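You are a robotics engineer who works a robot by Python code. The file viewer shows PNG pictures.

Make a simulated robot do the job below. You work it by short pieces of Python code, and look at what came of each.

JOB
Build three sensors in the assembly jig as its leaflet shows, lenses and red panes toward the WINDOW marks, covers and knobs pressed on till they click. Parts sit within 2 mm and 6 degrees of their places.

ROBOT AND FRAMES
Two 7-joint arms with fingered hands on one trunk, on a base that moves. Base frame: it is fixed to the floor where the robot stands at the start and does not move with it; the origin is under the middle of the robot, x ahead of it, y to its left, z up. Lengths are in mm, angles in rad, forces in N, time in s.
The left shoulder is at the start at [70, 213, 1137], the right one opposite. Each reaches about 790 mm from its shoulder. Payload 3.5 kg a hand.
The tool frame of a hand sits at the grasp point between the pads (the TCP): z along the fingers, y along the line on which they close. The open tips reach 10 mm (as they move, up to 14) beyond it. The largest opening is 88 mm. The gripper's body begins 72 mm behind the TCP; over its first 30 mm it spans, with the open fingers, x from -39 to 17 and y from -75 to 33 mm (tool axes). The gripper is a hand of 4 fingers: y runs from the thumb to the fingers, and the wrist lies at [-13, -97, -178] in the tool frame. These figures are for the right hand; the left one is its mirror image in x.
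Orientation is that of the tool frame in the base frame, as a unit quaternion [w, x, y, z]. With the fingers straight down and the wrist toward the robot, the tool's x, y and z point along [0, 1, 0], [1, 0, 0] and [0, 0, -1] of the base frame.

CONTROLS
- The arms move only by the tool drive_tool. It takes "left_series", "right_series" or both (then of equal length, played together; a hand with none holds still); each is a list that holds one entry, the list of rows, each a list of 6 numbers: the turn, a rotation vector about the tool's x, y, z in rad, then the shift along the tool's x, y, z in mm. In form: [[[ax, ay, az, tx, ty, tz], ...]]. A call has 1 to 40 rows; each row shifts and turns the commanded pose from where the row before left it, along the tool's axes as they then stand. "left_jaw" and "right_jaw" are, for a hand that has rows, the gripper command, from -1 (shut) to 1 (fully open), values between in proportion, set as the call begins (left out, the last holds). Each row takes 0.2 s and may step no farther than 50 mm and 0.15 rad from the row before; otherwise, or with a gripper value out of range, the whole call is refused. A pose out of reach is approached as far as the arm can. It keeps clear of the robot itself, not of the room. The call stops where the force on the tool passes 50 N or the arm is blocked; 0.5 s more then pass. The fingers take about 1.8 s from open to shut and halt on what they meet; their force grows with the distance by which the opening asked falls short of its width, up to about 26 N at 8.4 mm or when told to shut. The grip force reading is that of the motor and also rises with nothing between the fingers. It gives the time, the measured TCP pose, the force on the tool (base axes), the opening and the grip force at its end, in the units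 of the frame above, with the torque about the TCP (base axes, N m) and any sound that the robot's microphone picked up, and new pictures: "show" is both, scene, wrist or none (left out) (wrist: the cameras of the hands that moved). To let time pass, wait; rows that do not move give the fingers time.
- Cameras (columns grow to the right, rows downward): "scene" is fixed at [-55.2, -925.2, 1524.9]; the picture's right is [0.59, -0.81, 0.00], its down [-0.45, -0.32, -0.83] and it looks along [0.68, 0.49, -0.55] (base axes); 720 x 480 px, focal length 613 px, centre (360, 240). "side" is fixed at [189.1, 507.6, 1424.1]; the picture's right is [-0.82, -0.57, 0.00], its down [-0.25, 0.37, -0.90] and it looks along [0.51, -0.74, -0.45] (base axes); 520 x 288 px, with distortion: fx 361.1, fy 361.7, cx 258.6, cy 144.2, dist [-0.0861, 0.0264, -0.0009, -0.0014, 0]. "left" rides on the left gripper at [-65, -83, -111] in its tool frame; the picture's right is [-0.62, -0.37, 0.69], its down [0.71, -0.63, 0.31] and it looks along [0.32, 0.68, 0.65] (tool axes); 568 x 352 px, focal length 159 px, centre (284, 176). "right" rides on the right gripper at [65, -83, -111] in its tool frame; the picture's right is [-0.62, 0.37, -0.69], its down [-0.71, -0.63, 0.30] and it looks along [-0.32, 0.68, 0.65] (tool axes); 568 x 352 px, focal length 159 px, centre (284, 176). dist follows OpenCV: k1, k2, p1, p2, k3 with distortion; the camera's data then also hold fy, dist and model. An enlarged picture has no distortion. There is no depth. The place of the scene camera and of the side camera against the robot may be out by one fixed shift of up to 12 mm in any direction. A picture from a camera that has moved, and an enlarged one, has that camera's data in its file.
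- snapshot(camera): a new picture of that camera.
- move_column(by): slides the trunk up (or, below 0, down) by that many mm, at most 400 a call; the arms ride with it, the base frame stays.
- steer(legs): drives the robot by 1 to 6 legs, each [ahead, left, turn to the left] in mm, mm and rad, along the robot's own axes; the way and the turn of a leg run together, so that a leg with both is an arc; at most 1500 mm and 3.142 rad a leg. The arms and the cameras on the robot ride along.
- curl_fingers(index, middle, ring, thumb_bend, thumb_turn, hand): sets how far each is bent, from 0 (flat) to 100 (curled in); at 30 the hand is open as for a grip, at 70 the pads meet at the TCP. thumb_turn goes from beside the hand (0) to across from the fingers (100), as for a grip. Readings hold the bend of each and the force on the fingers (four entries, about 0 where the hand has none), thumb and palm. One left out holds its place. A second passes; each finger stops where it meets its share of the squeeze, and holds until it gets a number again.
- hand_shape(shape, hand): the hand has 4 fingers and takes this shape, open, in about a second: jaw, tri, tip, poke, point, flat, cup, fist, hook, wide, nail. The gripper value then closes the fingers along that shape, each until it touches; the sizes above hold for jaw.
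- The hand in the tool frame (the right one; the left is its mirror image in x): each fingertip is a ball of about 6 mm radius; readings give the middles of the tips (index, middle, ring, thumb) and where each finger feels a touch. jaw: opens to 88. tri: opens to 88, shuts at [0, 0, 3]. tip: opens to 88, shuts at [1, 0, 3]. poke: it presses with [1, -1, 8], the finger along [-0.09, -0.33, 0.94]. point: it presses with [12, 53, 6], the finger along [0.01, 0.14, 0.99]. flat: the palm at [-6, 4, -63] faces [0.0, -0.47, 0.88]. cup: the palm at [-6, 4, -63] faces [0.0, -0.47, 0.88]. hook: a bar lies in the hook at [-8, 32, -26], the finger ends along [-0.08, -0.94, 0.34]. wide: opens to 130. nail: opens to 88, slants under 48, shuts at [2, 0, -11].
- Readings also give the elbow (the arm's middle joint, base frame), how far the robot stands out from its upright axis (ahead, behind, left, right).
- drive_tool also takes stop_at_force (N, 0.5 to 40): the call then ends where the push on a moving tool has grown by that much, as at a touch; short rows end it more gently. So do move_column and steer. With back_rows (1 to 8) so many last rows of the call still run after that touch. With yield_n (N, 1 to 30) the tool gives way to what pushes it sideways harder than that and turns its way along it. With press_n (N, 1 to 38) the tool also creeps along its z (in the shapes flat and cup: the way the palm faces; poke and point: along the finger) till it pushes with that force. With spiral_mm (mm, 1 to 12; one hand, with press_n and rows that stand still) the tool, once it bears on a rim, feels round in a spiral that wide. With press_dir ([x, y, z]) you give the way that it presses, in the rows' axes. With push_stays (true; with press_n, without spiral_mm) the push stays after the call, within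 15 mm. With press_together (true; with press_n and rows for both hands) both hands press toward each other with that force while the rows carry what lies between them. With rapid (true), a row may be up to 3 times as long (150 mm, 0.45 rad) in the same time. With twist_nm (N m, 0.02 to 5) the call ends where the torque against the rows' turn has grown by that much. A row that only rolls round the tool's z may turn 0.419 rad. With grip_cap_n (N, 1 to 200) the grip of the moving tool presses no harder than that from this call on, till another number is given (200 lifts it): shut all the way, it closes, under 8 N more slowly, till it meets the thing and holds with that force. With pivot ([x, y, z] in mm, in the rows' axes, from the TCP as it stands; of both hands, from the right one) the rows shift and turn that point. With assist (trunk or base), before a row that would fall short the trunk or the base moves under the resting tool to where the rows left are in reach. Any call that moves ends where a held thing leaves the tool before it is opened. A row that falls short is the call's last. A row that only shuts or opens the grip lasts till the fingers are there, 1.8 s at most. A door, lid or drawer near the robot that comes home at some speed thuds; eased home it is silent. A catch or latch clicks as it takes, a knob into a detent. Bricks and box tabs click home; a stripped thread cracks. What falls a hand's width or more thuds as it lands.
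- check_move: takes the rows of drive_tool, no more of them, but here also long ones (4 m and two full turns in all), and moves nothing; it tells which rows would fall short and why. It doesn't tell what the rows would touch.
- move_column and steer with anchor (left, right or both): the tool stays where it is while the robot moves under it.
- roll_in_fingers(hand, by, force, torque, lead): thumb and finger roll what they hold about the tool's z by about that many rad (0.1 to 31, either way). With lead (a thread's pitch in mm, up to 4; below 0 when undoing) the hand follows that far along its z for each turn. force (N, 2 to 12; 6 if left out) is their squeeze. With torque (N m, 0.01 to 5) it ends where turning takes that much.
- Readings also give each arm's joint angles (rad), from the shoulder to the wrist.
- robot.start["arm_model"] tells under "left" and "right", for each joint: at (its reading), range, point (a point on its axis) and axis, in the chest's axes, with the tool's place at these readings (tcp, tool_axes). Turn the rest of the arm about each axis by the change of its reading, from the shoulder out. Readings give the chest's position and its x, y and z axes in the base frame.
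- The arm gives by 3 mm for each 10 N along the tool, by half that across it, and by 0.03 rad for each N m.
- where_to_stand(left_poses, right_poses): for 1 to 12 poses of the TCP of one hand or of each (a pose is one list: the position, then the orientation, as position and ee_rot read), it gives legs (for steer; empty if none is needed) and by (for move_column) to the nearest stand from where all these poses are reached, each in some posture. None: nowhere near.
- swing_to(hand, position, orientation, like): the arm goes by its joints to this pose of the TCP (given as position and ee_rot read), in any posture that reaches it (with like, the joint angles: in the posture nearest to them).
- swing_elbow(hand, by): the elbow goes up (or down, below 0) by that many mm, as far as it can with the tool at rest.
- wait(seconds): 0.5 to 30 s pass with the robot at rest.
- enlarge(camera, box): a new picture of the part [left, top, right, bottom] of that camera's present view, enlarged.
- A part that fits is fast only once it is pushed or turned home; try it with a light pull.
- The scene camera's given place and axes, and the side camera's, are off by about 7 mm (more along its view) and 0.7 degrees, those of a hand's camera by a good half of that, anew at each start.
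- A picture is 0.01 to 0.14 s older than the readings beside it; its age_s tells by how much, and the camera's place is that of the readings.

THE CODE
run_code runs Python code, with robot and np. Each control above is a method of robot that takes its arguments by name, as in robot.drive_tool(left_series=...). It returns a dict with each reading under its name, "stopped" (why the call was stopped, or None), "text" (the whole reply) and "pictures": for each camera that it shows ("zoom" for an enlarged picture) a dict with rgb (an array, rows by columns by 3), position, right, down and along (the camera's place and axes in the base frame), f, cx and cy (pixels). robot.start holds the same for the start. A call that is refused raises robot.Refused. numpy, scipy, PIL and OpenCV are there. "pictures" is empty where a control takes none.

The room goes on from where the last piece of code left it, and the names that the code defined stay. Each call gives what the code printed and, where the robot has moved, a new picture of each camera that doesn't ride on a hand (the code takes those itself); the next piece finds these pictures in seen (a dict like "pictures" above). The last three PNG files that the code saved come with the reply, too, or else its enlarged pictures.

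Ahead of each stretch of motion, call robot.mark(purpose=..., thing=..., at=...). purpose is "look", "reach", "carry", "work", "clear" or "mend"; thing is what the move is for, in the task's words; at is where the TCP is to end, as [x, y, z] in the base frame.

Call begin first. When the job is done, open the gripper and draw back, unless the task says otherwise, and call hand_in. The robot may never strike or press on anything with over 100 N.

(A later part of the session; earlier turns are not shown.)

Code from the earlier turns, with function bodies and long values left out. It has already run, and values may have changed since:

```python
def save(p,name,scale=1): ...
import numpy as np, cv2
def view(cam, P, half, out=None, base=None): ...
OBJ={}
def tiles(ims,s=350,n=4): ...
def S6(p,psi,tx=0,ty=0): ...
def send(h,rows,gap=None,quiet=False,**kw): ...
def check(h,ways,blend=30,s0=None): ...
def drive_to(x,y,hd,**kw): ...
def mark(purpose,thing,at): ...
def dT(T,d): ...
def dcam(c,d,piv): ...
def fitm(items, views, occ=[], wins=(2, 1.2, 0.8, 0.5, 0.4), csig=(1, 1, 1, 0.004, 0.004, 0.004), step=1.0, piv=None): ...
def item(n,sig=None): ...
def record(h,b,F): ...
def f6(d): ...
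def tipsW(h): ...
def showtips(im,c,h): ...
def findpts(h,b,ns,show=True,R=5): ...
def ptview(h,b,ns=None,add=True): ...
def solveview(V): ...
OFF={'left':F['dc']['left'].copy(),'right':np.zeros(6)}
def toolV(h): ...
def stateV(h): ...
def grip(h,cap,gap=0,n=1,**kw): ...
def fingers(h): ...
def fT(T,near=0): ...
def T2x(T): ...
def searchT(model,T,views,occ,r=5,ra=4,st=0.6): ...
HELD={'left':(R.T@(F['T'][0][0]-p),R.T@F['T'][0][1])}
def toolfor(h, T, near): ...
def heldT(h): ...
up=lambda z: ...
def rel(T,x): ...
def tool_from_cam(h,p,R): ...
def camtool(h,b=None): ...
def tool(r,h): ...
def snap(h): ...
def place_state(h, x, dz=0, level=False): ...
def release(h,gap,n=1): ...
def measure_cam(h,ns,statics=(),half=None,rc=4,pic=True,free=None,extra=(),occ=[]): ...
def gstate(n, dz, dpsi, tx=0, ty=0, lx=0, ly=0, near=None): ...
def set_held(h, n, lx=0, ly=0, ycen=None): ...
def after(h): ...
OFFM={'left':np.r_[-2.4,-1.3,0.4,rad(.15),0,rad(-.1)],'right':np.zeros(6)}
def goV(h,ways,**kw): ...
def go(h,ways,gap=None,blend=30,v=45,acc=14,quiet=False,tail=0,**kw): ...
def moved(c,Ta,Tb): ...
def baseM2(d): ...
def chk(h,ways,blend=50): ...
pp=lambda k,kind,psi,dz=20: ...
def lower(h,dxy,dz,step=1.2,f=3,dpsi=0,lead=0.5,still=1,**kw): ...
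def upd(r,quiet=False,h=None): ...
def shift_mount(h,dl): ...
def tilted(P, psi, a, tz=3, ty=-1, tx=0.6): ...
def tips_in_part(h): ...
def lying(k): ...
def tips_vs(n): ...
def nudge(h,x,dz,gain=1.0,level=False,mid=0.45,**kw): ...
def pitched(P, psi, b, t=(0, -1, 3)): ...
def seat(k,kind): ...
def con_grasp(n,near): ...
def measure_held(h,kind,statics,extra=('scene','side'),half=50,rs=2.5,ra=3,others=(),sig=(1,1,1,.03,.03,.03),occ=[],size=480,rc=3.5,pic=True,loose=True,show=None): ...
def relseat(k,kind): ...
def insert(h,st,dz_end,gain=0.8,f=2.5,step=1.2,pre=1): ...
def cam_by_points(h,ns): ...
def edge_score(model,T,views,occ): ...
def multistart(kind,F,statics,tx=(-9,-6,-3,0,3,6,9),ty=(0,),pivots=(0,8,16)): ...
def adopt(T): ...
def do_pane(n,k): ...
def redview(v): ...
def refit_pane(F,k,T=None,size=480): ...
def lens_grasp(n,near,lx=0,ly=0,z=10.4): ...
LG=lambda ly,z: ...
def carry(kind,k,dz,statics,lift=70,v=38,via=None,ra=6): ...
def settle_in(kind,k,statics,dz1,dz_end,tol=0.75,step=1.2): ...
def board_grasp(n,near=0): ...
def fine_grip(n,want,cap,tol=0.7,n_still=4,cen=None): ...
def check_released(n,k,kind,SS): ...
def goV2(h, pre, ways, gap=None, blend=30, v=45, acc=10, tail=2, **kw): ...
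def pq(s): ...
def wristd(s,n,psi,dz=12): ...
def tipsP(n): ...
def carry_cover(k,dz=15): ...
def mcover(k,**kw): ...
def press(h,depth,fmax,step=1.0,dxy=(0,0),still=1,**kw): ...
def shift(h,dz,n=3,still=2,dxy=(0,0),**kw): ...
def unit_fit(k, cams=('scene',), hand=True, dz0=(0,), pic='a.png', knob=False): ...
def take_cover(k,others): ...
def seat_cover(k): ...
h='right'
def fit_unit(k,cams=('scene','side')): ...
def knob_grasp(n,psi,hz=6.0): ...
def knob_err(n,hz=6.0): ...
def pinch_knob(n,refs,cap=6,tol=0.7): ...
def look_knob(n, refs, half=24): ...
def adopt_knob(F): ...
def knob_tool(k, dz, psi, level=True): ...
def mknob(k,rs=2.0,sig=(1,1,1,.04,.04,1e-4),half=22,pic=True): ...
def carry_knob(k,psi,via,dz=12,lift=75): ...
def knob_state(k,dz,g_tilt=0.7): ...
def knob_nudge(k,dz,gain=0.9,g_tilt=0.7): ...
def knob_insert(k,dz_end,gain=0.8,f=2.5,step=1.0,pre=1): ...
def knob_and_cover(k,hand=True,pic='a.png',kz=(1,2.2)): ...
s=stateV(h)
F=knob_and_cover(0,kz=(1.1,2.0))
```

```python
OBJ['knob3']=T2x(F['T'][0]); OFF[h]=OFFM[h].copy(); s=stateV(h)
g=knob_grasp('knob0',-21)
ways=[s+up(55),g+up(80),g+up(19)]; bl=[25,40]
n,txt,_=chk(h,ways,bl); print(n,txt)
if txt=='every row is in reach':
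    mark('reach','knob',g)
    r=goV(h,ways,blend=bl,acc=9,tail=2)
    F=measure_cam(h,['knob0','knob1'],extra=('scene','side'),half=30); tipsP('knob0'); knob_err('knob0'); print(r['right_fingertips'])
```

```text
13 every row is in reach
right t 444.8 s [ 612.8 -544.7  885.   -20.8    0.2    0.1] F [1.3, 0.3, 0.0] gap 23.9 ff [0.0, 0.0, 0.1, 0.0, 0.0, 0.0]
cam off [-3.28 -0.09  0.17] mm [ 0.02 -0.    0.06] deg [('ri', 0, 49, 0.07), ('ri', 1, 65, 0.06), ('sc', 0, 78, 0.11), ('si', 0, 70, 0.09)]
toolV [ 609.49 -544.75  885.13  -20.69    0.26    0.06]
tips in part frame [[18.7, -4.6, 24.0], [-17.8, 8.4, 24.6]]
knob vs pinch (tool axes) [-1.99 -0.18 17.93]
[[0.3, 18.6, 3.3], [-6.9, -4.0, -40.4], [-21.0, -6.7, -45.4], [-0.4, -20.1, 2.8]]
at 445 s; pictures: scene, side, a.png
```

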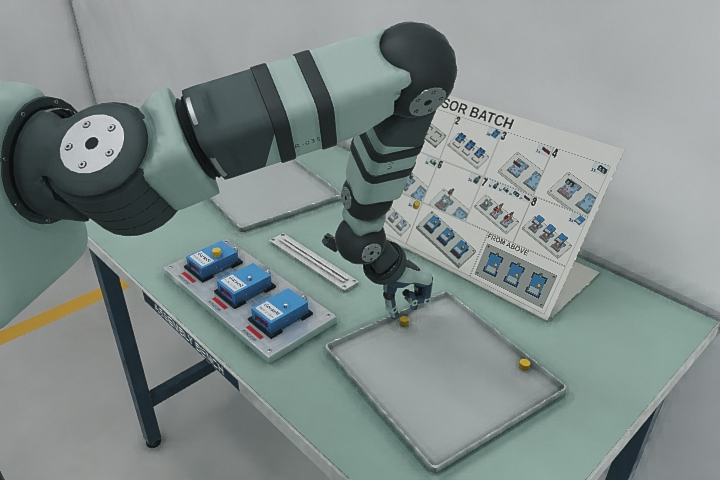

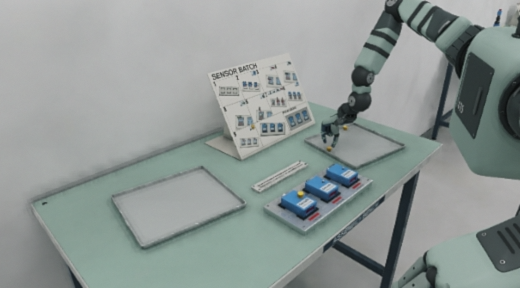

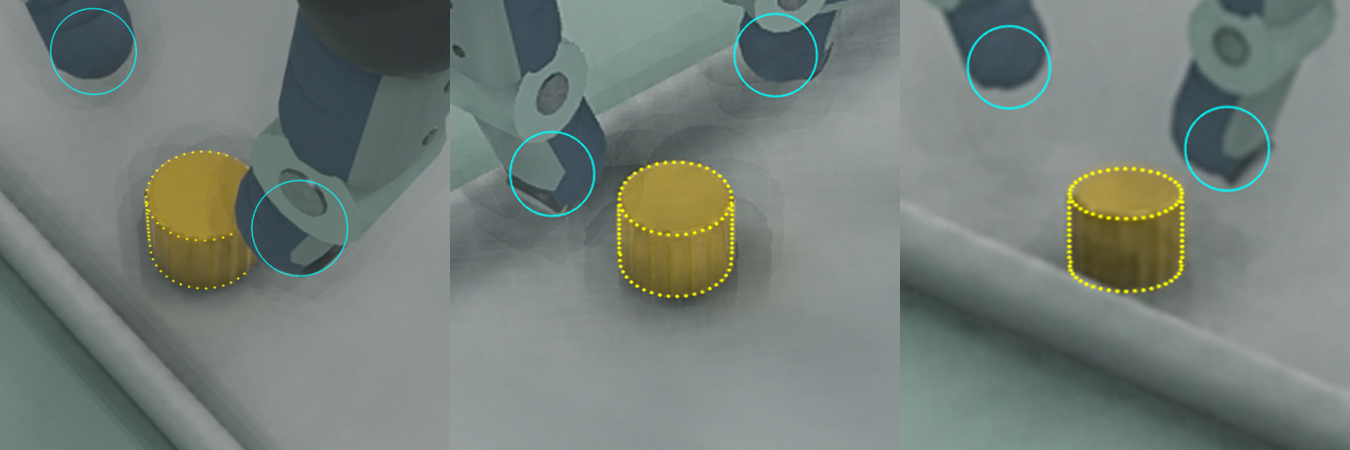

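```python
def knob_err(n,hz=5.9):
    p,R=toolV(h); c=R.T@(OBJ[n][:3]+[0,0,hz]-p); e=c-[0.3,-0.5,3.3]; print('knob vs pinch (tool axes)',e); return e
def knob_grasp(n,psi,hz=5.9): return pitched(OBJ[n][:3]+[0,0,hz],psi,0,(0.3,-0.5,3.3))
g=knob_grasp('knob0',-21)
r=goV(h,[g+up(9),g],acc=5,v=7,blend=4,tail=2)
F=measure_cam(h,['knob0','knob1'],extra=('scene','side'),half=26)
if max(r['right_finger forces'])<1:
    r=pinch_knob('knob0',['knob1'],tol=0.85)
    if r: F=look_knob('knob0',['knob1'])
```

```text
right t 446.4 s [ 611.5 -546.4  867.   -21.2   -0.2   -0. ] F [0.1, 0.1, -0.5] gap 23.9 ff [0.0, 0.0, 0.0, 0.0, 0.0, 0.0]
cam off [-4.04  0.15  1.06] mm [-0.27 -0.01  0.05] deg [('ri', 0, 53, 0.09), ('sc', 0, 78, 0.06), ('si', 0, 65, 0.11)]
toolV [ 607.43 -546.25  868.04  -21.18   -0.44   -0.03]
knob vs pinch (tool axes) [-0.1   1.34  1.05]
cam off [-2.52  0.46  0.46] mm [-0.02 -0.   -0.  ] deg [('ri', 0, 60, 0.07)]
toolV [ 608.03 -547.06  866.71  -21.24   -0.15   -0.06]
knob vs pinch (tool axes) [ 0.42  0.5  -0.29]
right t 449.5 s [ 610.5 -547.5  866.2  -21.2   -0.1   -0.1] F [-0.02, -0.09, 0.08] gap 7.5 ff [6.4, 0.1, 0.0, 0.0, 6.3, 0.0]
tips [[0.9, 9.5, 4.7], [-6.6, -1.5, -48.7], [-22.0, -3.9, -54.0], [-0.1, -14.1, 1.9]]
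predicted in hand [ 0.73 -2.3   8.91]
[[0.8, 6.1, 2.7], None, None, [-0.7, -9.2, 3.3]]
knob [ 607.56 -546.24  858.32] axis [ 0.04 -0.    1.  ] in hand [ 0.61 -0.75  8.39] [('ri', 0, 36, 0.07), ('sc', 0, 42, 0.09), ('si', 0, 42, 0.14)]
at 450 s; pictures: scene, side, a.png
```

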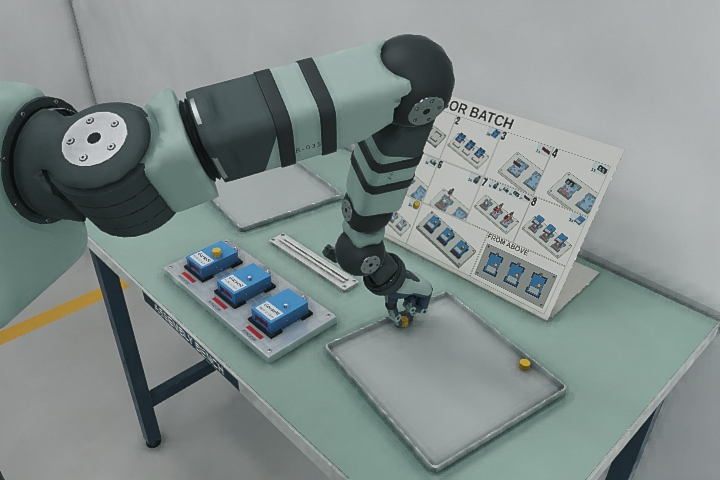

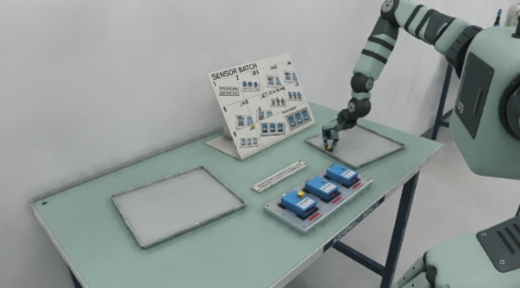

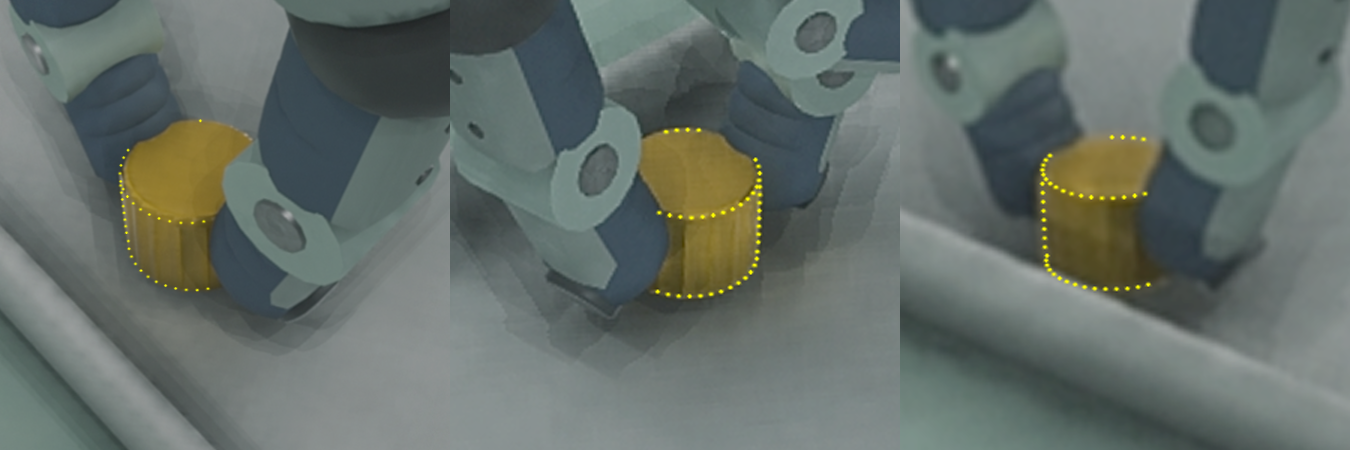

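```python
adopt_knob(F)
r=carry_knob(1,-10,[],dz=13)
if r and not r['stopped']:
    F,e=mknob(1,sig=(1.5,1.5,1.5,.06,.06,1e-4))
    if np.linalg.norm(e[:2])<4 and r['right_finger forces'][0]>3:
        knob_nudge(1,8.6,gain=0.8)
        F,e=mknob(1,rs=1.5); after(h)
```

```text
11 every row is in reach [ 514.17 -294.32  903.61  -10.      0.      0.  ]
right t 453.6 s [ 516.8 -295.7  917.6  -10.1   -0.     0.3] F [-1.0, -0.1, -0.2] gap 6.7 ff [5.9, 0.0, 0.0, 0.0, 6.0, 0.0]
[[0.7, 8.6, 3.9], [-6.6, -1.5, -48.7], [-21.5, -2.9, -54.9], [1.1, -13.5, 2.4]] [1.965, -0.033, 0.557, 2.279, 1.11, 0.557, 1.169]
cam off [-1.71  1.18 -0.51] mm [-0.    0.02  0.  ] deg [('ri', 0, 33, 0.05), ('ri', 0, 33, 0.07), ('sc', 0, 35, 0.06), ('si', 0, 44, 0.1), ('sc', 0, 35, 0.08), ('si', 0, 45, 0.08)]
in hand [ 2.06 -1.14  8.17] change [ 1.45 -0.39 -0.22]
knob vs shaft [ 0.73  1.34 13.73] axis tilt deg [ 1.18 -0.96]
cmd [-0.68 -1.   -5.1  -0.   -0.67 -0.82]
cam off [-2.27  0.74  0.24] mm [-0.05  0.08  0.04] deg [('ri', 0, 33, 0.09), ('ri', 0, 33, 0.06), ('sc', 0, 33, 0.12), ('si', 0, 44, 0.1), ('sc', 0, 33, 0.11), ('si', 0, 45, 0.1)]
in hand [ 2.02 -0.93  8.27] change [-0.05  0.21  0.1 ]
knob vs shaft [ 0.51 -1.13  8.  ] axis tilt deg [ 0.75 -0.52]
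got [-0.55 -2.29 -5.6   0.03 -0.69 -0.89] excess [ 0.13 -1.29 -0.5   0.03 -0.02 -0.06]
at 455 s; pictures: scene, side, a.png
```

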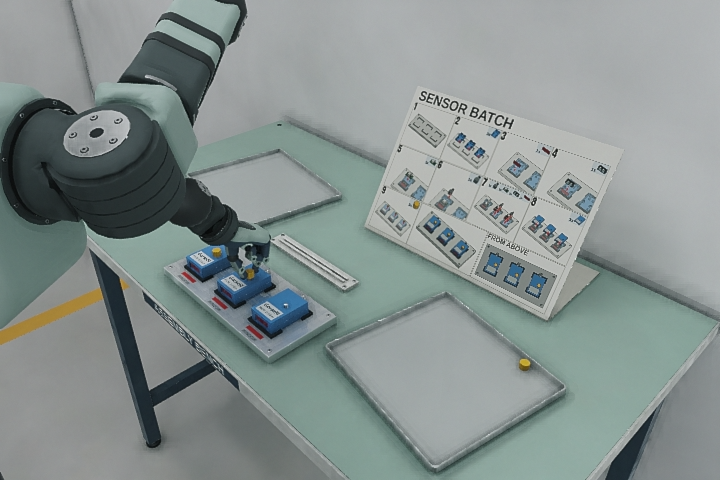

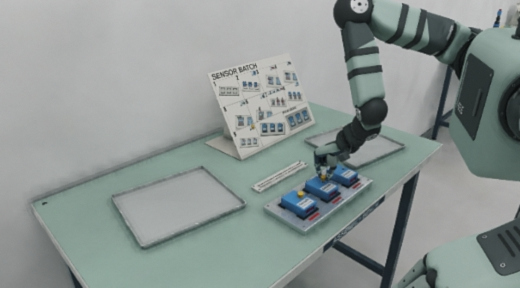

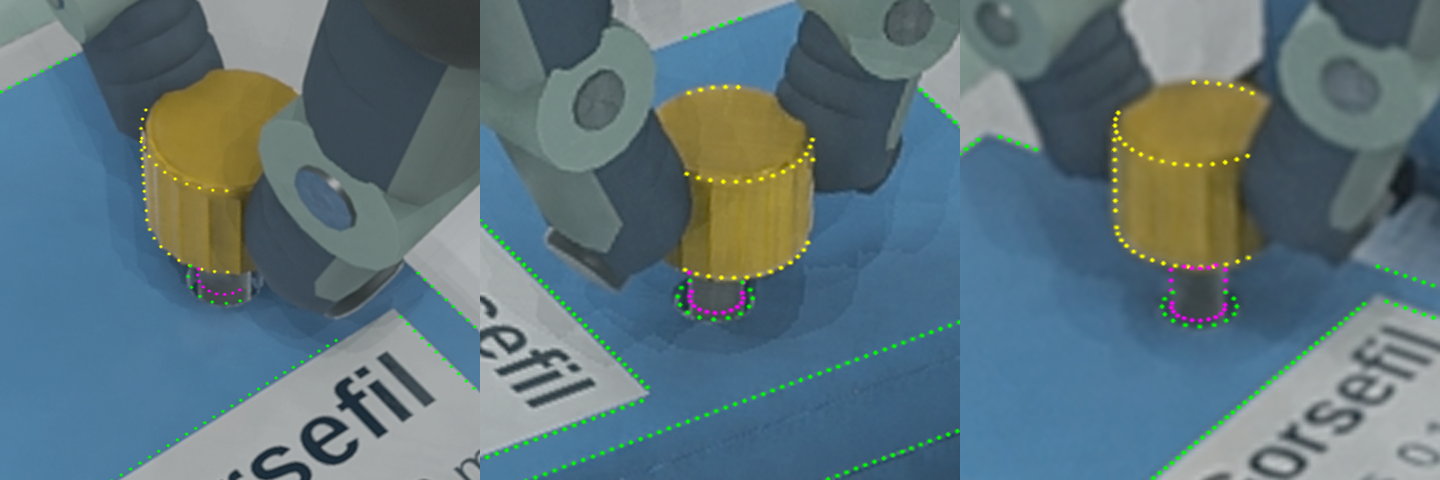

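```python
s,r=knob_insert(1,0.7,gain=np.array([0.9,0.6]))
F,e=mknob(1,rs=1.5,sig=(1,1,2,.05,.05,1e-4)); print('got',stateV(h)-s, r['right_touch'])
```

```text
cmd [-0.51  1.13 -7.3   0.    0.    0.  ]
STOPPED: stopped in row 10 (right hand): the force on the tool changed by as much as was asked; the commanded pose now 
heard : snap
right t 457.7 s [ 517.5 -297.6  904.2  -10.1   -0.6   -0.5] F [-0.6, 0.3, 0.5] gap 6.7 ff [6.6, 0.1, 0.0, 0.0, 6.7, 0.0]
cam off [-3.1   2.02  0.3 ] mm [ 0.04 -0.05  0.06] deg [('ri', 0, 35, 0.08), ('ri', 0, 35, 0.07), ('sc', 0, 33, 0.09), ('si', 0, 46, 0.06), ('sc', 0, 34, 0.07), ('si', 0, 46, 0.09)]
in hand [ 1.61 -0.74  8.03] change [-0.4   0.19 -0.24]
knob vs shaft [ 0.5  -0.37  1.22] axis tilt deg [-0.22  0.19]
got [-0.13  1.17 -7.03 -0.02  0.11  0.  ] [[0.9, 5.9, 4.2], None, None, [0.3, -8.7, 3.0]]
at 458 s; pictures: scene, side, a.png
```

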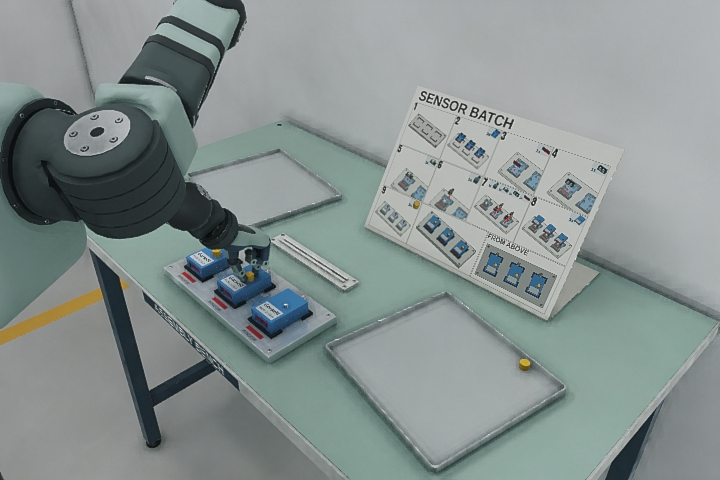

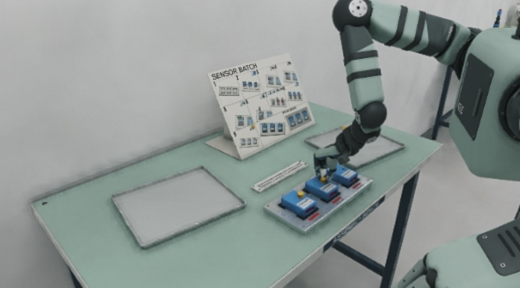

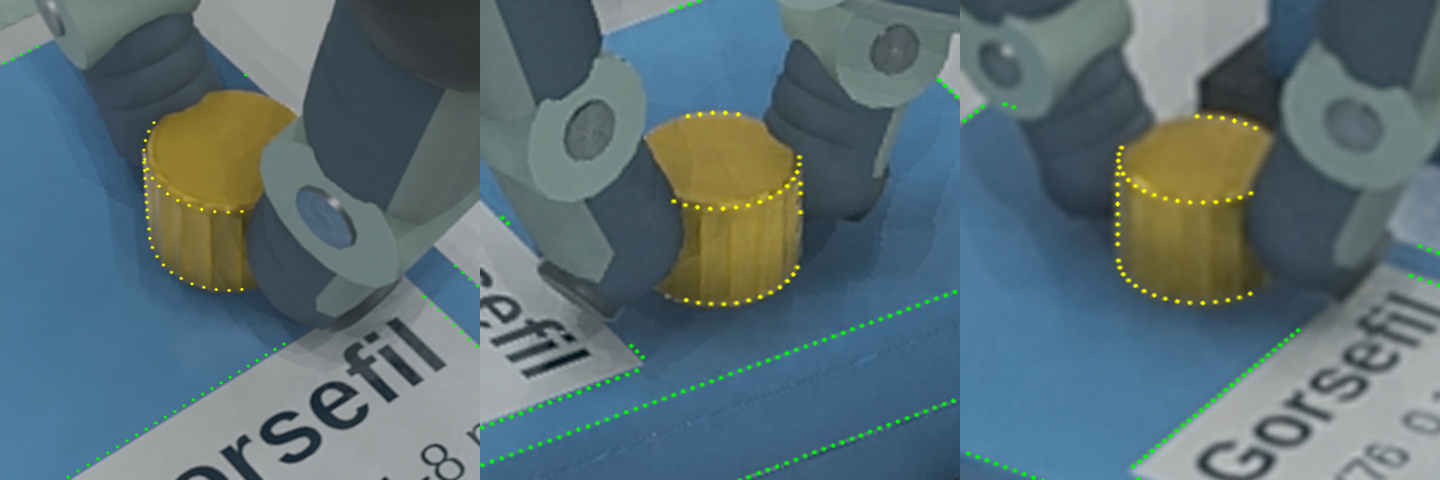

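```python
mark('clear','knob',stateV(h)+up(50))
r=release(h,25)
F=knob_and_cover(1,kz=(1.1,2.0),pic='b.png'); OBJ['knob4']=T2x(F['T'][0])
OFF[h]=OFFM[h].copy(); s=stateV(h)
g=knob_grasp('knob1',67)
ways=[s+up(55),g+up(80),g+up(20)]; bl=[25,40]
n,txt,_=chk(h,ways,bl); print(n,txt)
if txt=='every row is in reach' and max(r['right_finger forces'])<1:
    mark('reach','knob',g)
    r=goV(h,ways,blend=bl,acc=9,tail=2)
    F=measure_cam(h,['knob1','cover5'],extra=('scene','side'),half=30); tipsP('knob1'); knob_err('knob1'); print(r['right_fingertips'],r['right_joint angles'])
```

```text
right t 459.4 s [ 517.6 -297.7  904.   -10.1   -0.6   -0.5] F [0.17, 0.1, 0.18] gap 26.1 ff [0.0, 0.1, 0.1, 0.1, 0.1, 0.2]
cover vs nest [ 0.34  0.46 12.98] yaw -0.06 tilt [0.03 0.  ]
knob vs hole [ 0.34 -0.12  1.43] tilt [-0.33 -0.24] [('sc', 0, 76, 0.06), ('sc', 1, 93, 0.13), ('si', 0, 77, 0.08), ('si', 1, 35, 0.02), ('sc', 0, 76, 0.09), ('sc', 1, 454, 0.06), ('si', 0, 79, 0.07), ('si', 1, 457, 0.08)]
16 every row is in reach
right t 464.2 s [ 632.4 -747.5  886.5   66.7    0.3   -0.2] F [0.5, 0.0, -0.1] gap 25.9 ff [0.0, 0.0, 0.0, 0.0, 0.1, 0.0]
cam off [-1.41  1.15 -0.99] mm [ 0.   -0.02 -0.  ] deg [('ri', 0, 57, 0.07), ('sc', 0, 78, 0.07), ('si', 0, 74, 0.09)]
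toolV [ 631.01 -746.35  885.48   66.71    0.28   -0.22]
tips in part frame [[8.2, 18.3, 24.9], [-7.0, -17.6, 25.2]]
knob vs pinch (tool axes) [ 0.3   0.15 18.48]
[[0.3, 19.8, 2.9], [-7.4, -4.6, -39.6], [-20.9, -5.3, -47.2], [0.0, -19.2, 2.4]] [1.248, 1.349, 0.801, 0.651, -0.182, -1.197, -1.948]
at 464 s; pictures: scene, side, b.png, a.png
```

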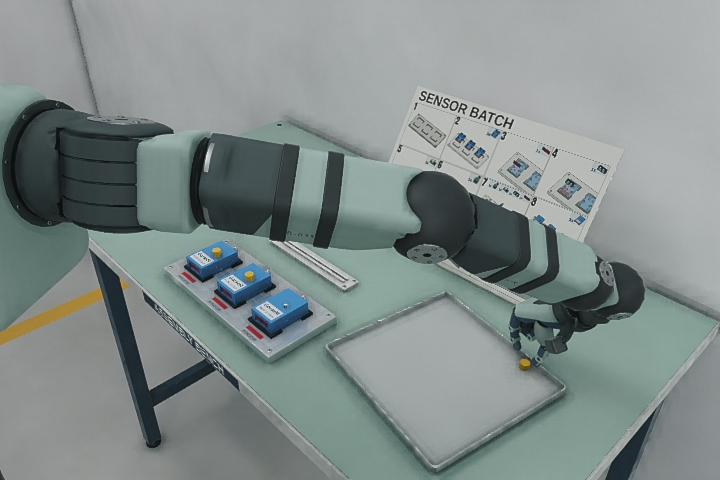

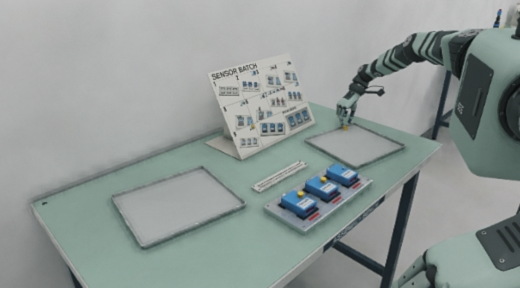

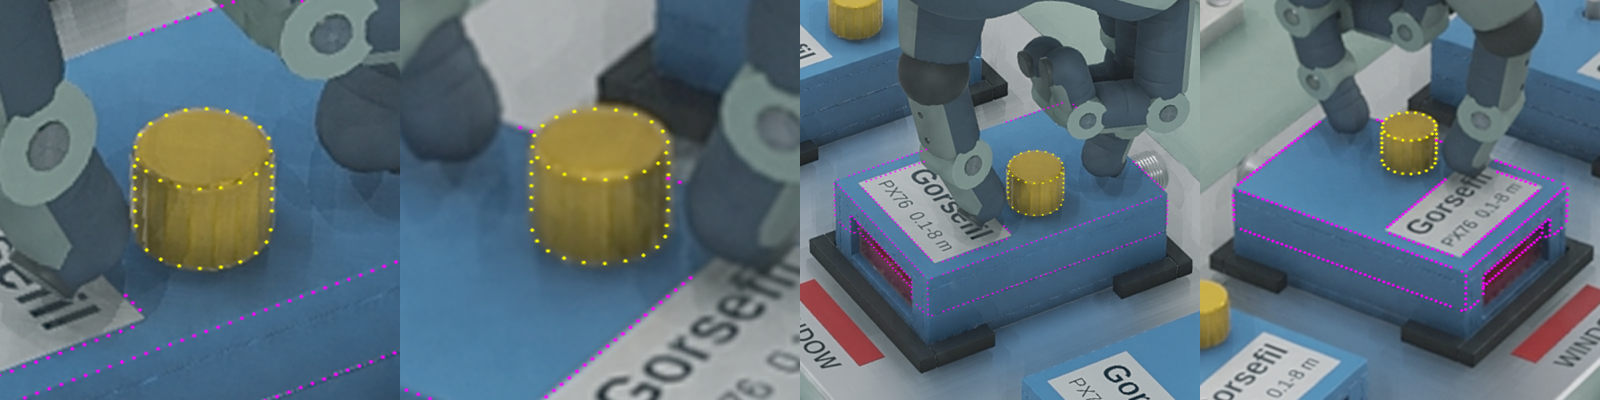

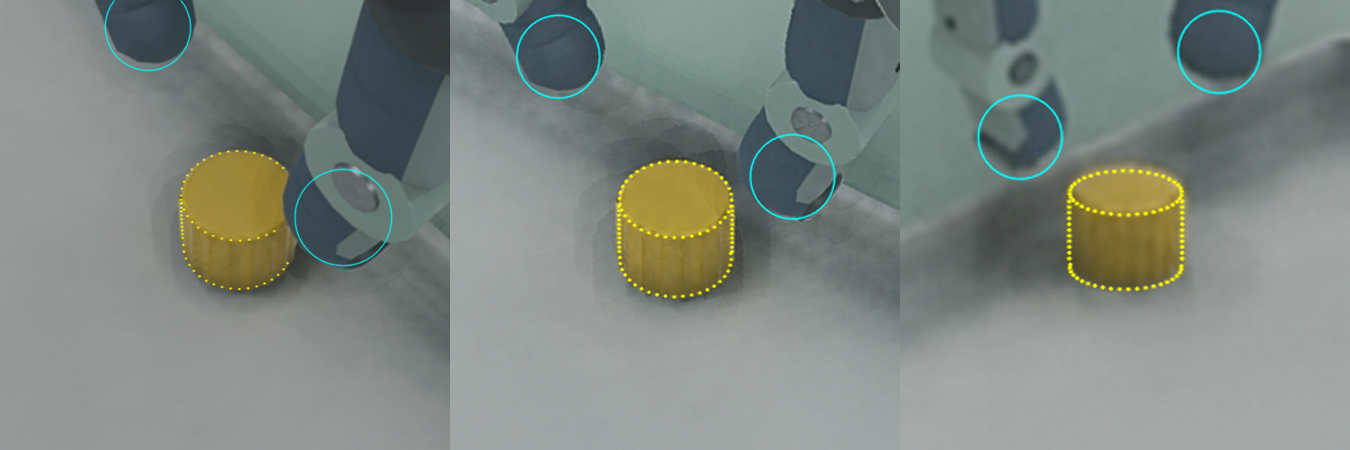

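```python
g=knob_grasp('knob1',67,5.5)
r=goV(h,[g+up(9),g],acc=5,v=7,blend=4,tail=2)
F=measure_cam(h,['knob1'],extra=('scene','side'),half=26); e=knob_err('knob1'); print(r['right_fingertips'])
```

```text
right t 466.1 s [ 631.9 -745.6  866.9   67.2   -0.     0.3] F [-0.4, 0.6, 0.1] gap 25.9 ff [0.1, 0.1, 0.0, 0.0, 0.0, 0.1]
cam off [-2.36  0.99 -0.04] mm [-0.01 -0.01 -0.  ] deg [('ri', 0, 49, 0.04), ('sc', 0, 60, 0.07), ('si', 0, 46, 0.14)]
toolV [ 629.57 -744.58  866.9    67.24   -0.04    0.32]
knob vs pinch (tool axes) [-1.76 -0.79 -0.1 ]
[[0.3, 19.8, 2.9], [-7.4, -4.6, -39.6], [-20.9, -5.3, -47.2], [0.0, -19.2, 2.4]]
at 466 s; pictures: scene, side, a.png
```

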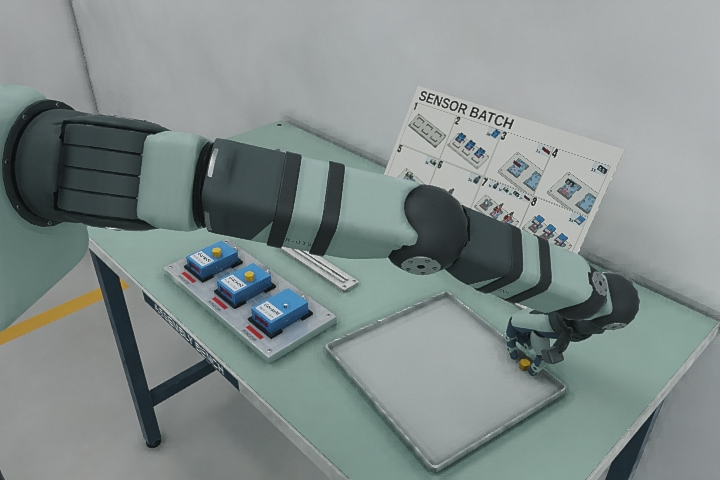

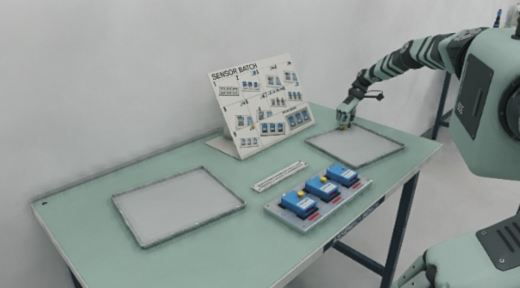

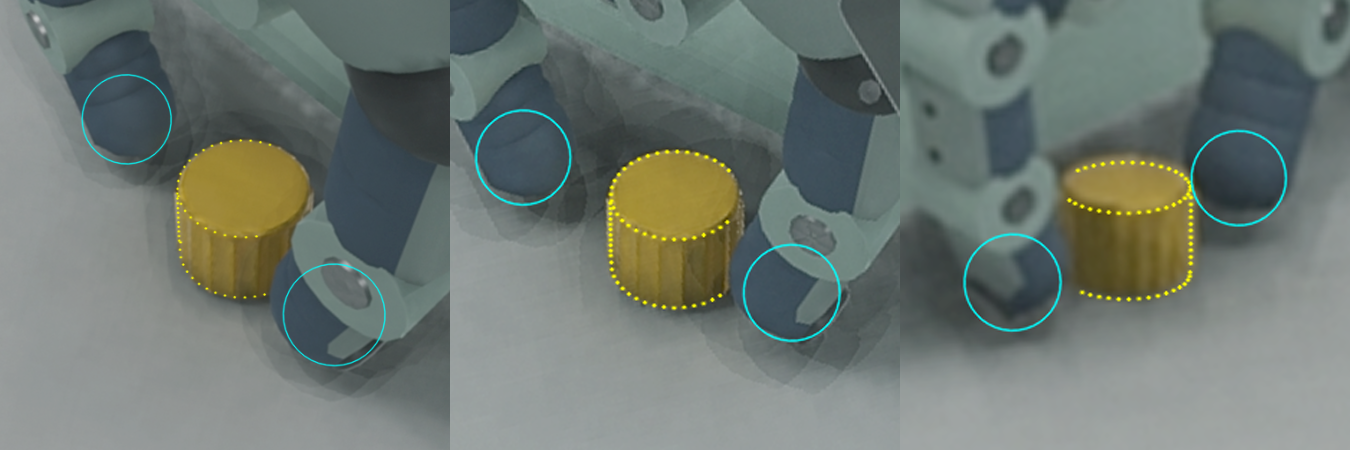

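```python
r=pinch_knob('knob1',[],tol=0.85)
if r: F=look_knob('knob1',[])
```

```text
knob vs pinch (tool axes) [-1.76 -0.79 -0.1 ]
cam off [-2.83  0.57 -0.41] mm [-0.01 -0.01 -0.  ] deg [('ri', 0, 52, 0.06)]
toolV [ 630.77 -745.85  867.6    67.26   -0.04    0.28]
knob vs pinch (tool axes) [-0.16 -0.07  0.61]
right t 469.3 s [ 633.7 -746.2  868.1   67.3   -0.     0.3] F [0.12, -0.07, 0.3] gap 7.6 ff [6.1, 0.0, 0.1, 0.1, 6.1, 0.0]
tips [[0.9, 9.4, 4.1], [-6.3, -1.8, -49.3], [-20.3, -3.8, -55.4], [0.1, -14.1, 2.9]]
predicted in hand [ 0.11 -2.35  9.81]
[[-0.6, 5.7, 4.4], None, None, [0.2, -8.6, 3.3]]
knob [ 629.93 -746.25  858.06] axis [ 0.01 -0.    1.  ] in hand [ 0.58 -0.67  9.54] [('ri', 0, 34, 0.1), ('sc', 0, 41, 0.06), ('si', 0, 37, 0.1)]
at 469 s; pictures: scene, side, a.png
```

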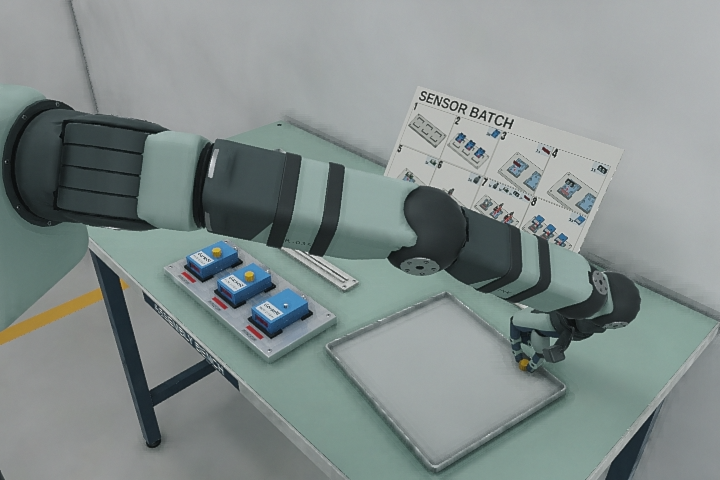

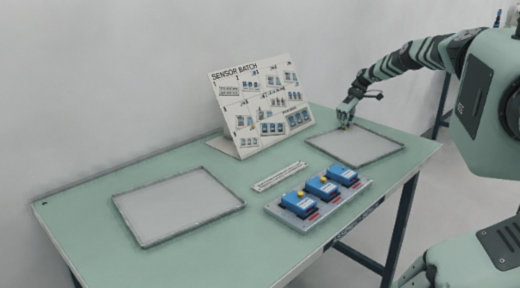

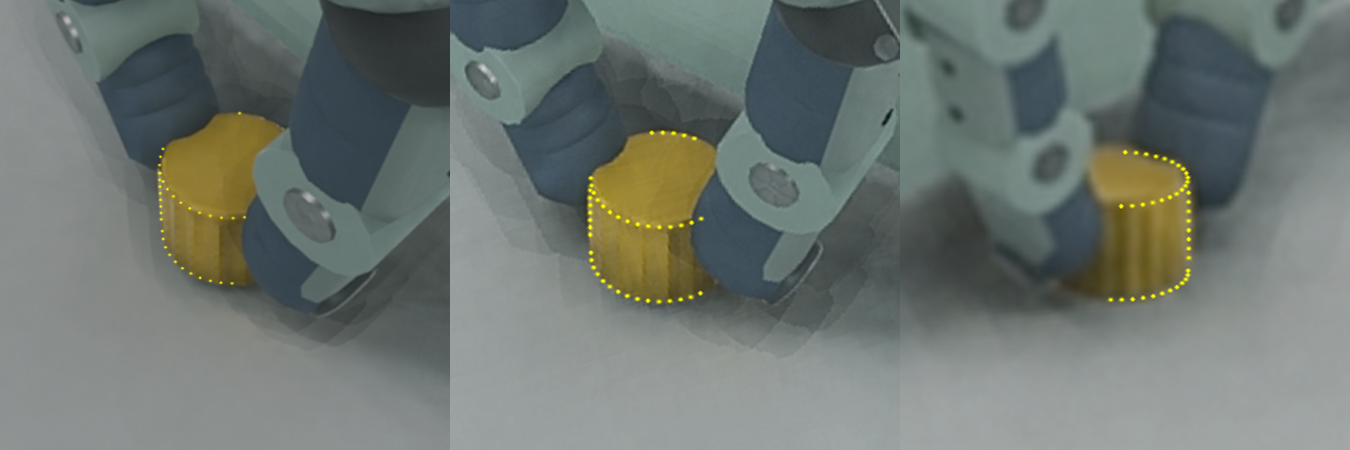

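```python
adopt_knob(F); HELD[h][0][0]+=0.7
r=carry_knob(2,67,[],dz=13)
if r and not r['stopped']:
    F,e=mknob(2,sig=(1.5,1.5,1.5,.06,.06,1e-4))
    if np.linalg.norm(e[:2])<4 and r['right_finger forces'][0]>3:
        knob_nudge(2,8.8,gain=0.75)
        F,e=mknob(2,rs=1.5); after(h)
```

```text
14 every row is in reach [ 496.67 -391.95  904.75   67.      0.      0.  ]
right t 474.5 s [ 500.5 -391.1  916.2   67.2   -0.     0.1] F [0.0, -0.3, -0.6] gap 8.8 ff [5.9, 0.0, 0.0, 0.1, 6.0, 0.1]
[[0.9, 9.4, 4.1], [-6.3, -1.8, -49.3], [-20.3, -3.8, -55.4], [-0.3, -12.5, 1.6]] [2.15, 0.539, -0.428, 2.288, -0.756, 0.222, -1.649]
cam off [-2.24  0.21  0.99] mm [ 0.1  -0.    0.09] deg [('ri', 0, 33, 0.1), ('ri', 0, 33, 0.09), ('sc', 0, 33, 0.1), ('si', 0, 32, 0.1), ('sc', 0, 33, 0.07), ('si', 0, 30, 0.1)]
in hand [ 0.82 -1.05  9.87] change [-0.46 -0.38  0.33]
knob vs shaft [ 1.89  0.49 12.1 ] axis tilt deg [1.53 1.41]
cmd [-1.56 -0.49 -3.27  0.    0.99 -1.07]
cam off [-2.7   1.42  0.46] mm [0.08 0.06 0.17] deg [('ri', 0, 33, 0.07), ('ri', 0, 33, 0.09), ('sc', 0, 31, 0.1), ('si', 0, 37, 0.06), ('sc', 0, 31, 0.11), ('si', 0, 33, 0.06)]
in hand [ 0.74 -0.98  9.96] change [-0.08  0.07  0.09]
knob vs shaft [-0.87  0.37  8.42] axis tilt deg [0.05 0.81]
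got [-3.07 -0.29 -3.56 -0.01  0.78 -1.19] excess [-1.52  0.2  -0.29 -0.01 -0.21 -0.12]
at 475 s; pictures: scene, side, a.png
```

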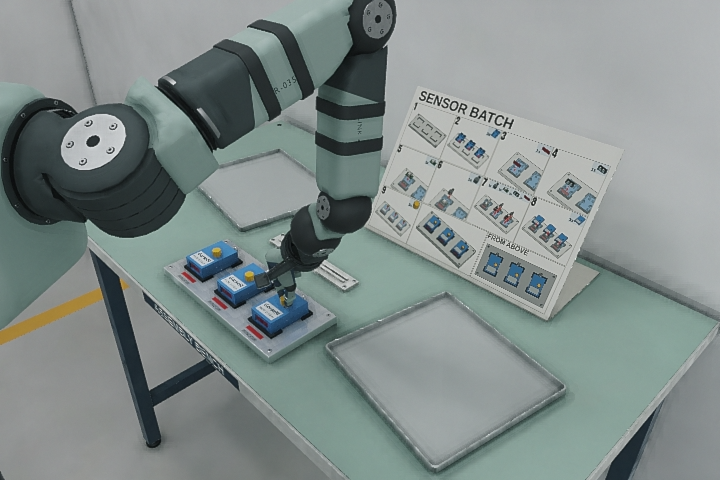

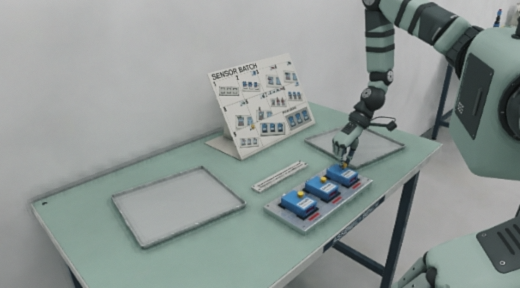

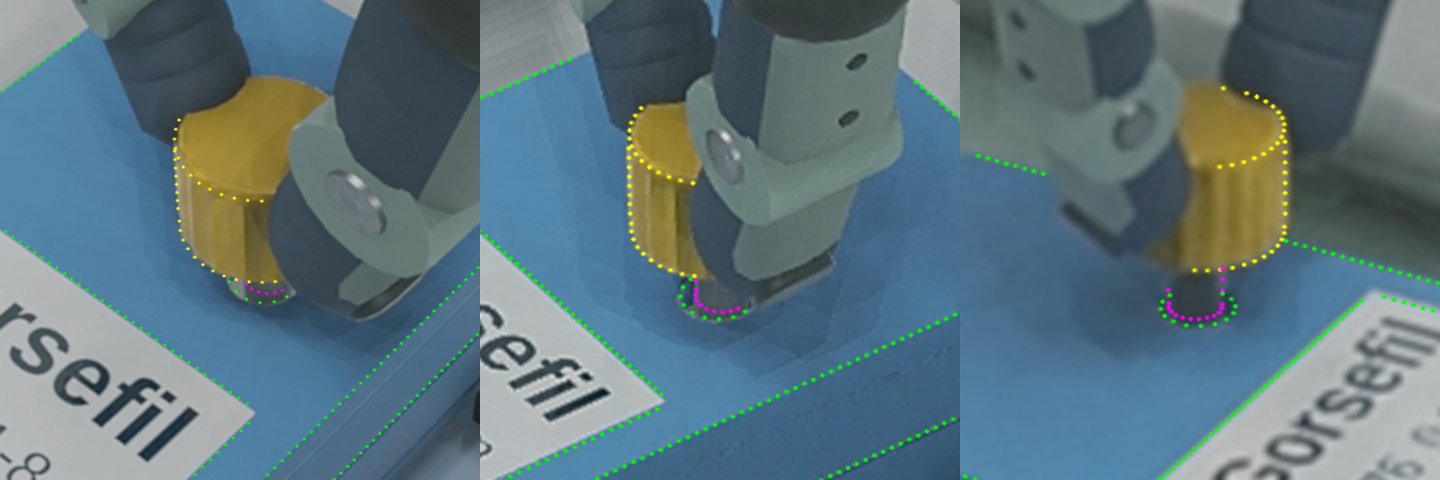

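```python
s,r=knob_insert(2,0.6,gain=np.array([0.6,0.7]))
F,e=mknob(2,rs=1.5,sig=(1,1,2,.05,.05,1e-4)); print('got',stateV(h)-s, r['right_touch'],r.get('heard'))
```

```text
cmd [ 0.87 -0.37 -7.82  0.    0.    0.  ]
STOPPED: stopped in row 11 (right hand): the force on the tool changed by as much as was asked; the commanded pose now 
heard : snap
right t 478.2 s [ 499.3 -391.6  905.5   67.2    0.8   -1.1] F [0.3, 0.5, -0.1] gap 8.7 ff [6.0, 0.0, 0.0, 0.0, 5.9, 0.1]
cam off [-2.86  0.16  1.24] mm [ 0.11 -0.02  0.11] deg [('ri', 0, 35, 0.11), ('ri', 0, 35, 0.1), ('sc', 0, 33, 0.09), ('si', 0, 36, 0.06), ('sc', 0, 32, 0.08), ('si', 0, 33, 0.09)]
in hand [ 1.02 -1.07  9.91] change [ 0.28 -0.09 -0.05]
knob vs shaft [0.03 0.18 1.54] axis tilt deg [1.62 0.02]
got [ 1.2  -0.22 -6.93 -0.04  0.04 -0.01] [[1.0, 6.2, 4.0], None, None, [0.5, -8.7, 3.0]] snap
at 478 s; pictures: scene, side, a.png
```

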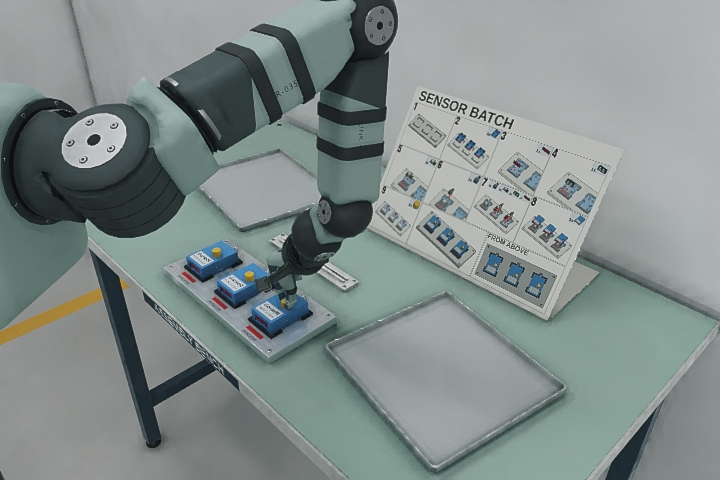

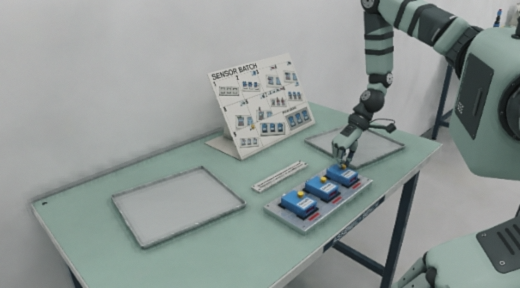

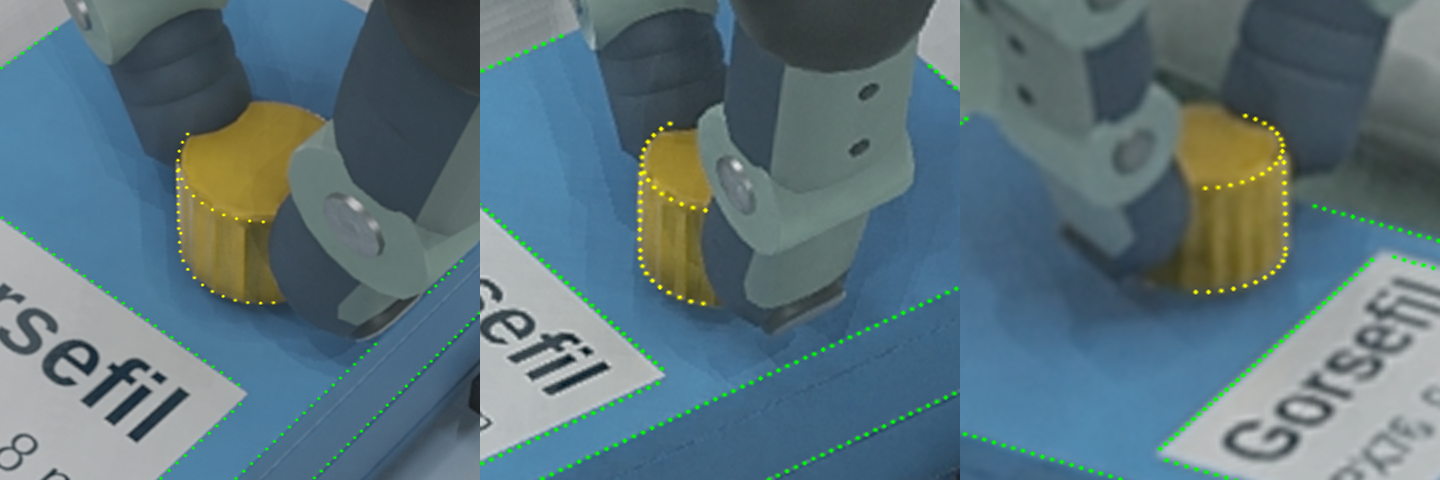

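```python
mark('clear','knob',stateV(h)+up(100))
r=release(h,30)
F=knob_and_cover(2,kz=(1.1,2.0)); OBJ['knob5']=T2x(F['T'][0])
print([round(OBJ['knob%d'%(k+3)][2]-OBJ['nest%d'%k][2],2) for k in range(3)])
```

```text
right t 479.9 s [ 499.3 -391.8  905.    67.2    0.8   -1.1] F [-0.05, -0.03, 0.38] gap 28.4 ff [0.0, 0.0, 0.0, 0.0, 0.0, 0.0]
cover vs nest [ 0.41  0.33 13.08] yaw 0.22 tilt [0.07 0.22]
knob vs hole [ 0.08 -0.18  1.52] tilt [-0.3 -0.3] [('sc', 0, 42, 0.07), ('sc', 1, 92, 0.2), ('si', 0, 77, 0.12), ('si', 1, 65, 0.03), ('sc', 0, 42, 0.06), ('sc', 1, 479, 0.06), ('si', 0, 77, 0.08), ('si', 1, 454, 0.08)]
[np.float64(26.89), np.float64(26.94), np.float64(27.16)]
at 480 s; pictures: scene, side, a.png
```

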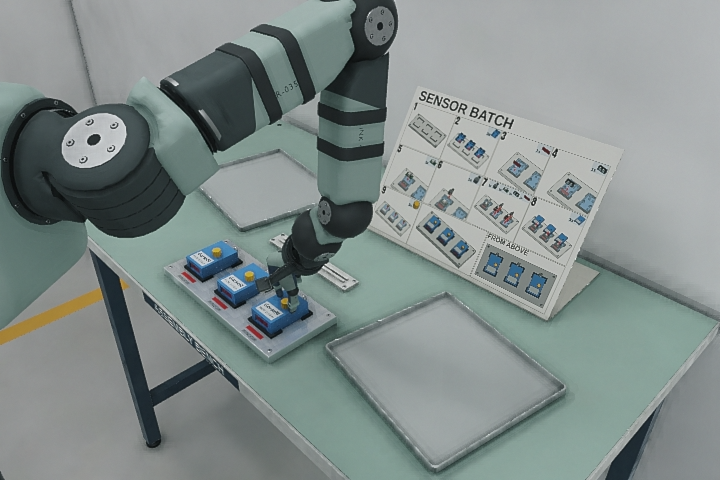

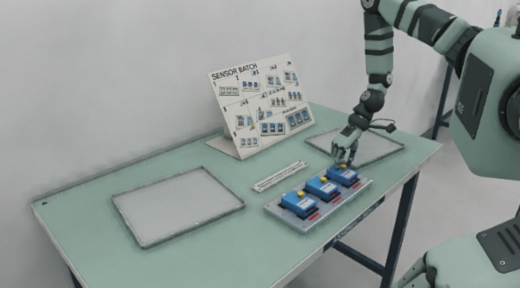

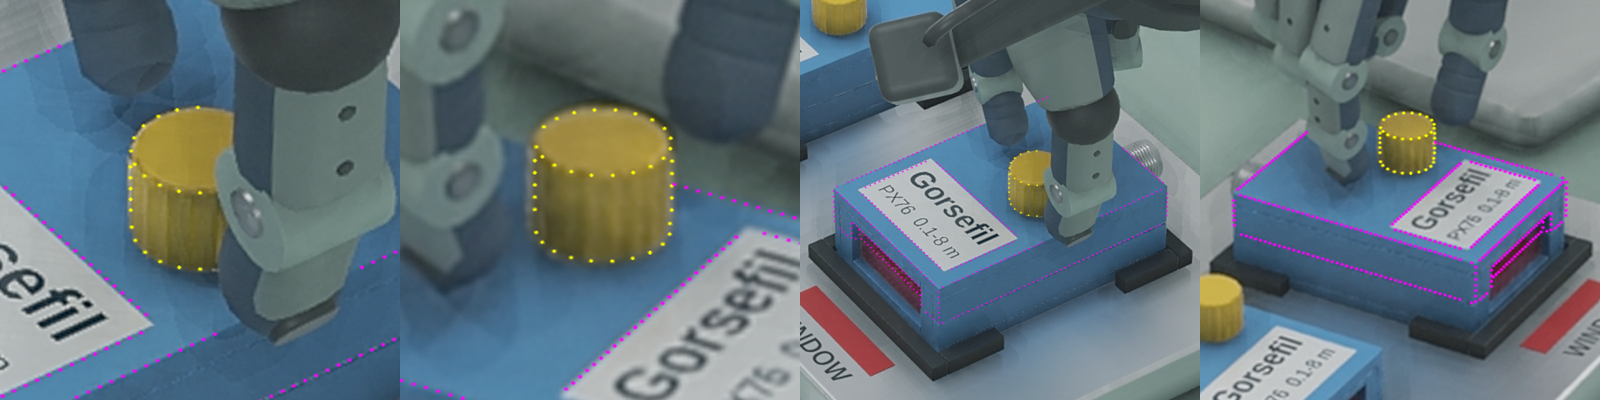

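```python
OFF[h]=OFFM[h].copy(); s=stateV(h); END=S6([470,-640,1030],55)
ways=[s+up(55),END]; n,txt,_=chk(h,ways,[30]); print(n,txt)
if txt=='every row is in reach':
    mark('clear','knob',END)
    r=goV(h,ways,blend=[30],acc=9,gap=80)
    ims=[]
    for k in range(3):
        F=knob_and_cover(k,kz=(1.1,2.0),pic='c.png'); print('  knob bottom over nest',round(F['T'][0][0][2]-OBJ['nest%d'%k][2],2))
    c=OBJ['nest1'][:3]+[0,0,15]
    save(np.hstack([view(cm,c,165,out=800)['rgb'] for cm in ('scene','side')]),'a.png')
    save(tiles([view(cm,OBJ['nest%d'%k][:3]+[0,0,15],58,out=500)['rgb'] for cm in ('scene','side') for k in range(3)],500,3),'b.png')
```

```text
10 every row is in reach
right t 482.8 s [ 471.6 -642.2 1031.1   55.     0.     0.1] F [-0.5, -0.1, -0.8] gap 79.4 ff [0.0, 0.0, 0.0, 0.1, 0.0, 0.0]
cover vs nest [-0.51 -0.12 13.1 ] yaw 0.45 tilt [-0.    0.07]
knob vs hole [ 0.25 -0.04  1.4 ] tilt [-0.43 -0.34] [('sc', 0, 78, 0.05), ('sc', 1, 161, 0.05), ('si', 0, 78, 0.05), ('si', 1, 77, 0.07), ('sc', 0, 78, 0.08), ('sc', 1, 551, 0.07), ('si', 0, 78, 0.06), ('si', 1, 484, 0.06)]
  knob bottom over nest 27.04
cover vs nest [ 0.28  0.46 13.09] yaw -0.05 tilt [0.02 0.04]
knob vs hole [ 0.3  -0.19  1.42] tilt [-0.34 -0.29] [('sc', 0, 78, 0.06), ('sc', 1, 148, 0.06), ('si', 0, 78, 0.07), ('si', 1, 76, 0.05), ('sc', 0, 78, 0.07), ('sc', 1, 548, 0.07), ('si', 0, 79, 0.1), ('si', 1, 505, 0.08)]
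  knob bottom over nest 27.04
cover vs nest [ 0.44  0.39 13.08] yaw 0.26 tilt [0.04 0.16]
knob vs hole [ 0.33 -0.17  1.36] tilt [-0.27 -0.17] [('sc', 0, 78, 0.06), ('sc', 1, 138, 0.04), ('si', 0, 78, 0.08), ('si', 1, 79, 0.03), ('sc', 0, 78, 0.06), ('sc', 1, 552, 0.06), ('si', 0, 78, 0.08), ('si', 1, 479, 0.07)]
  knob bottom over nest 26.99
at 483 s; pictures: scene, side, c.png, a.png, b.png
```

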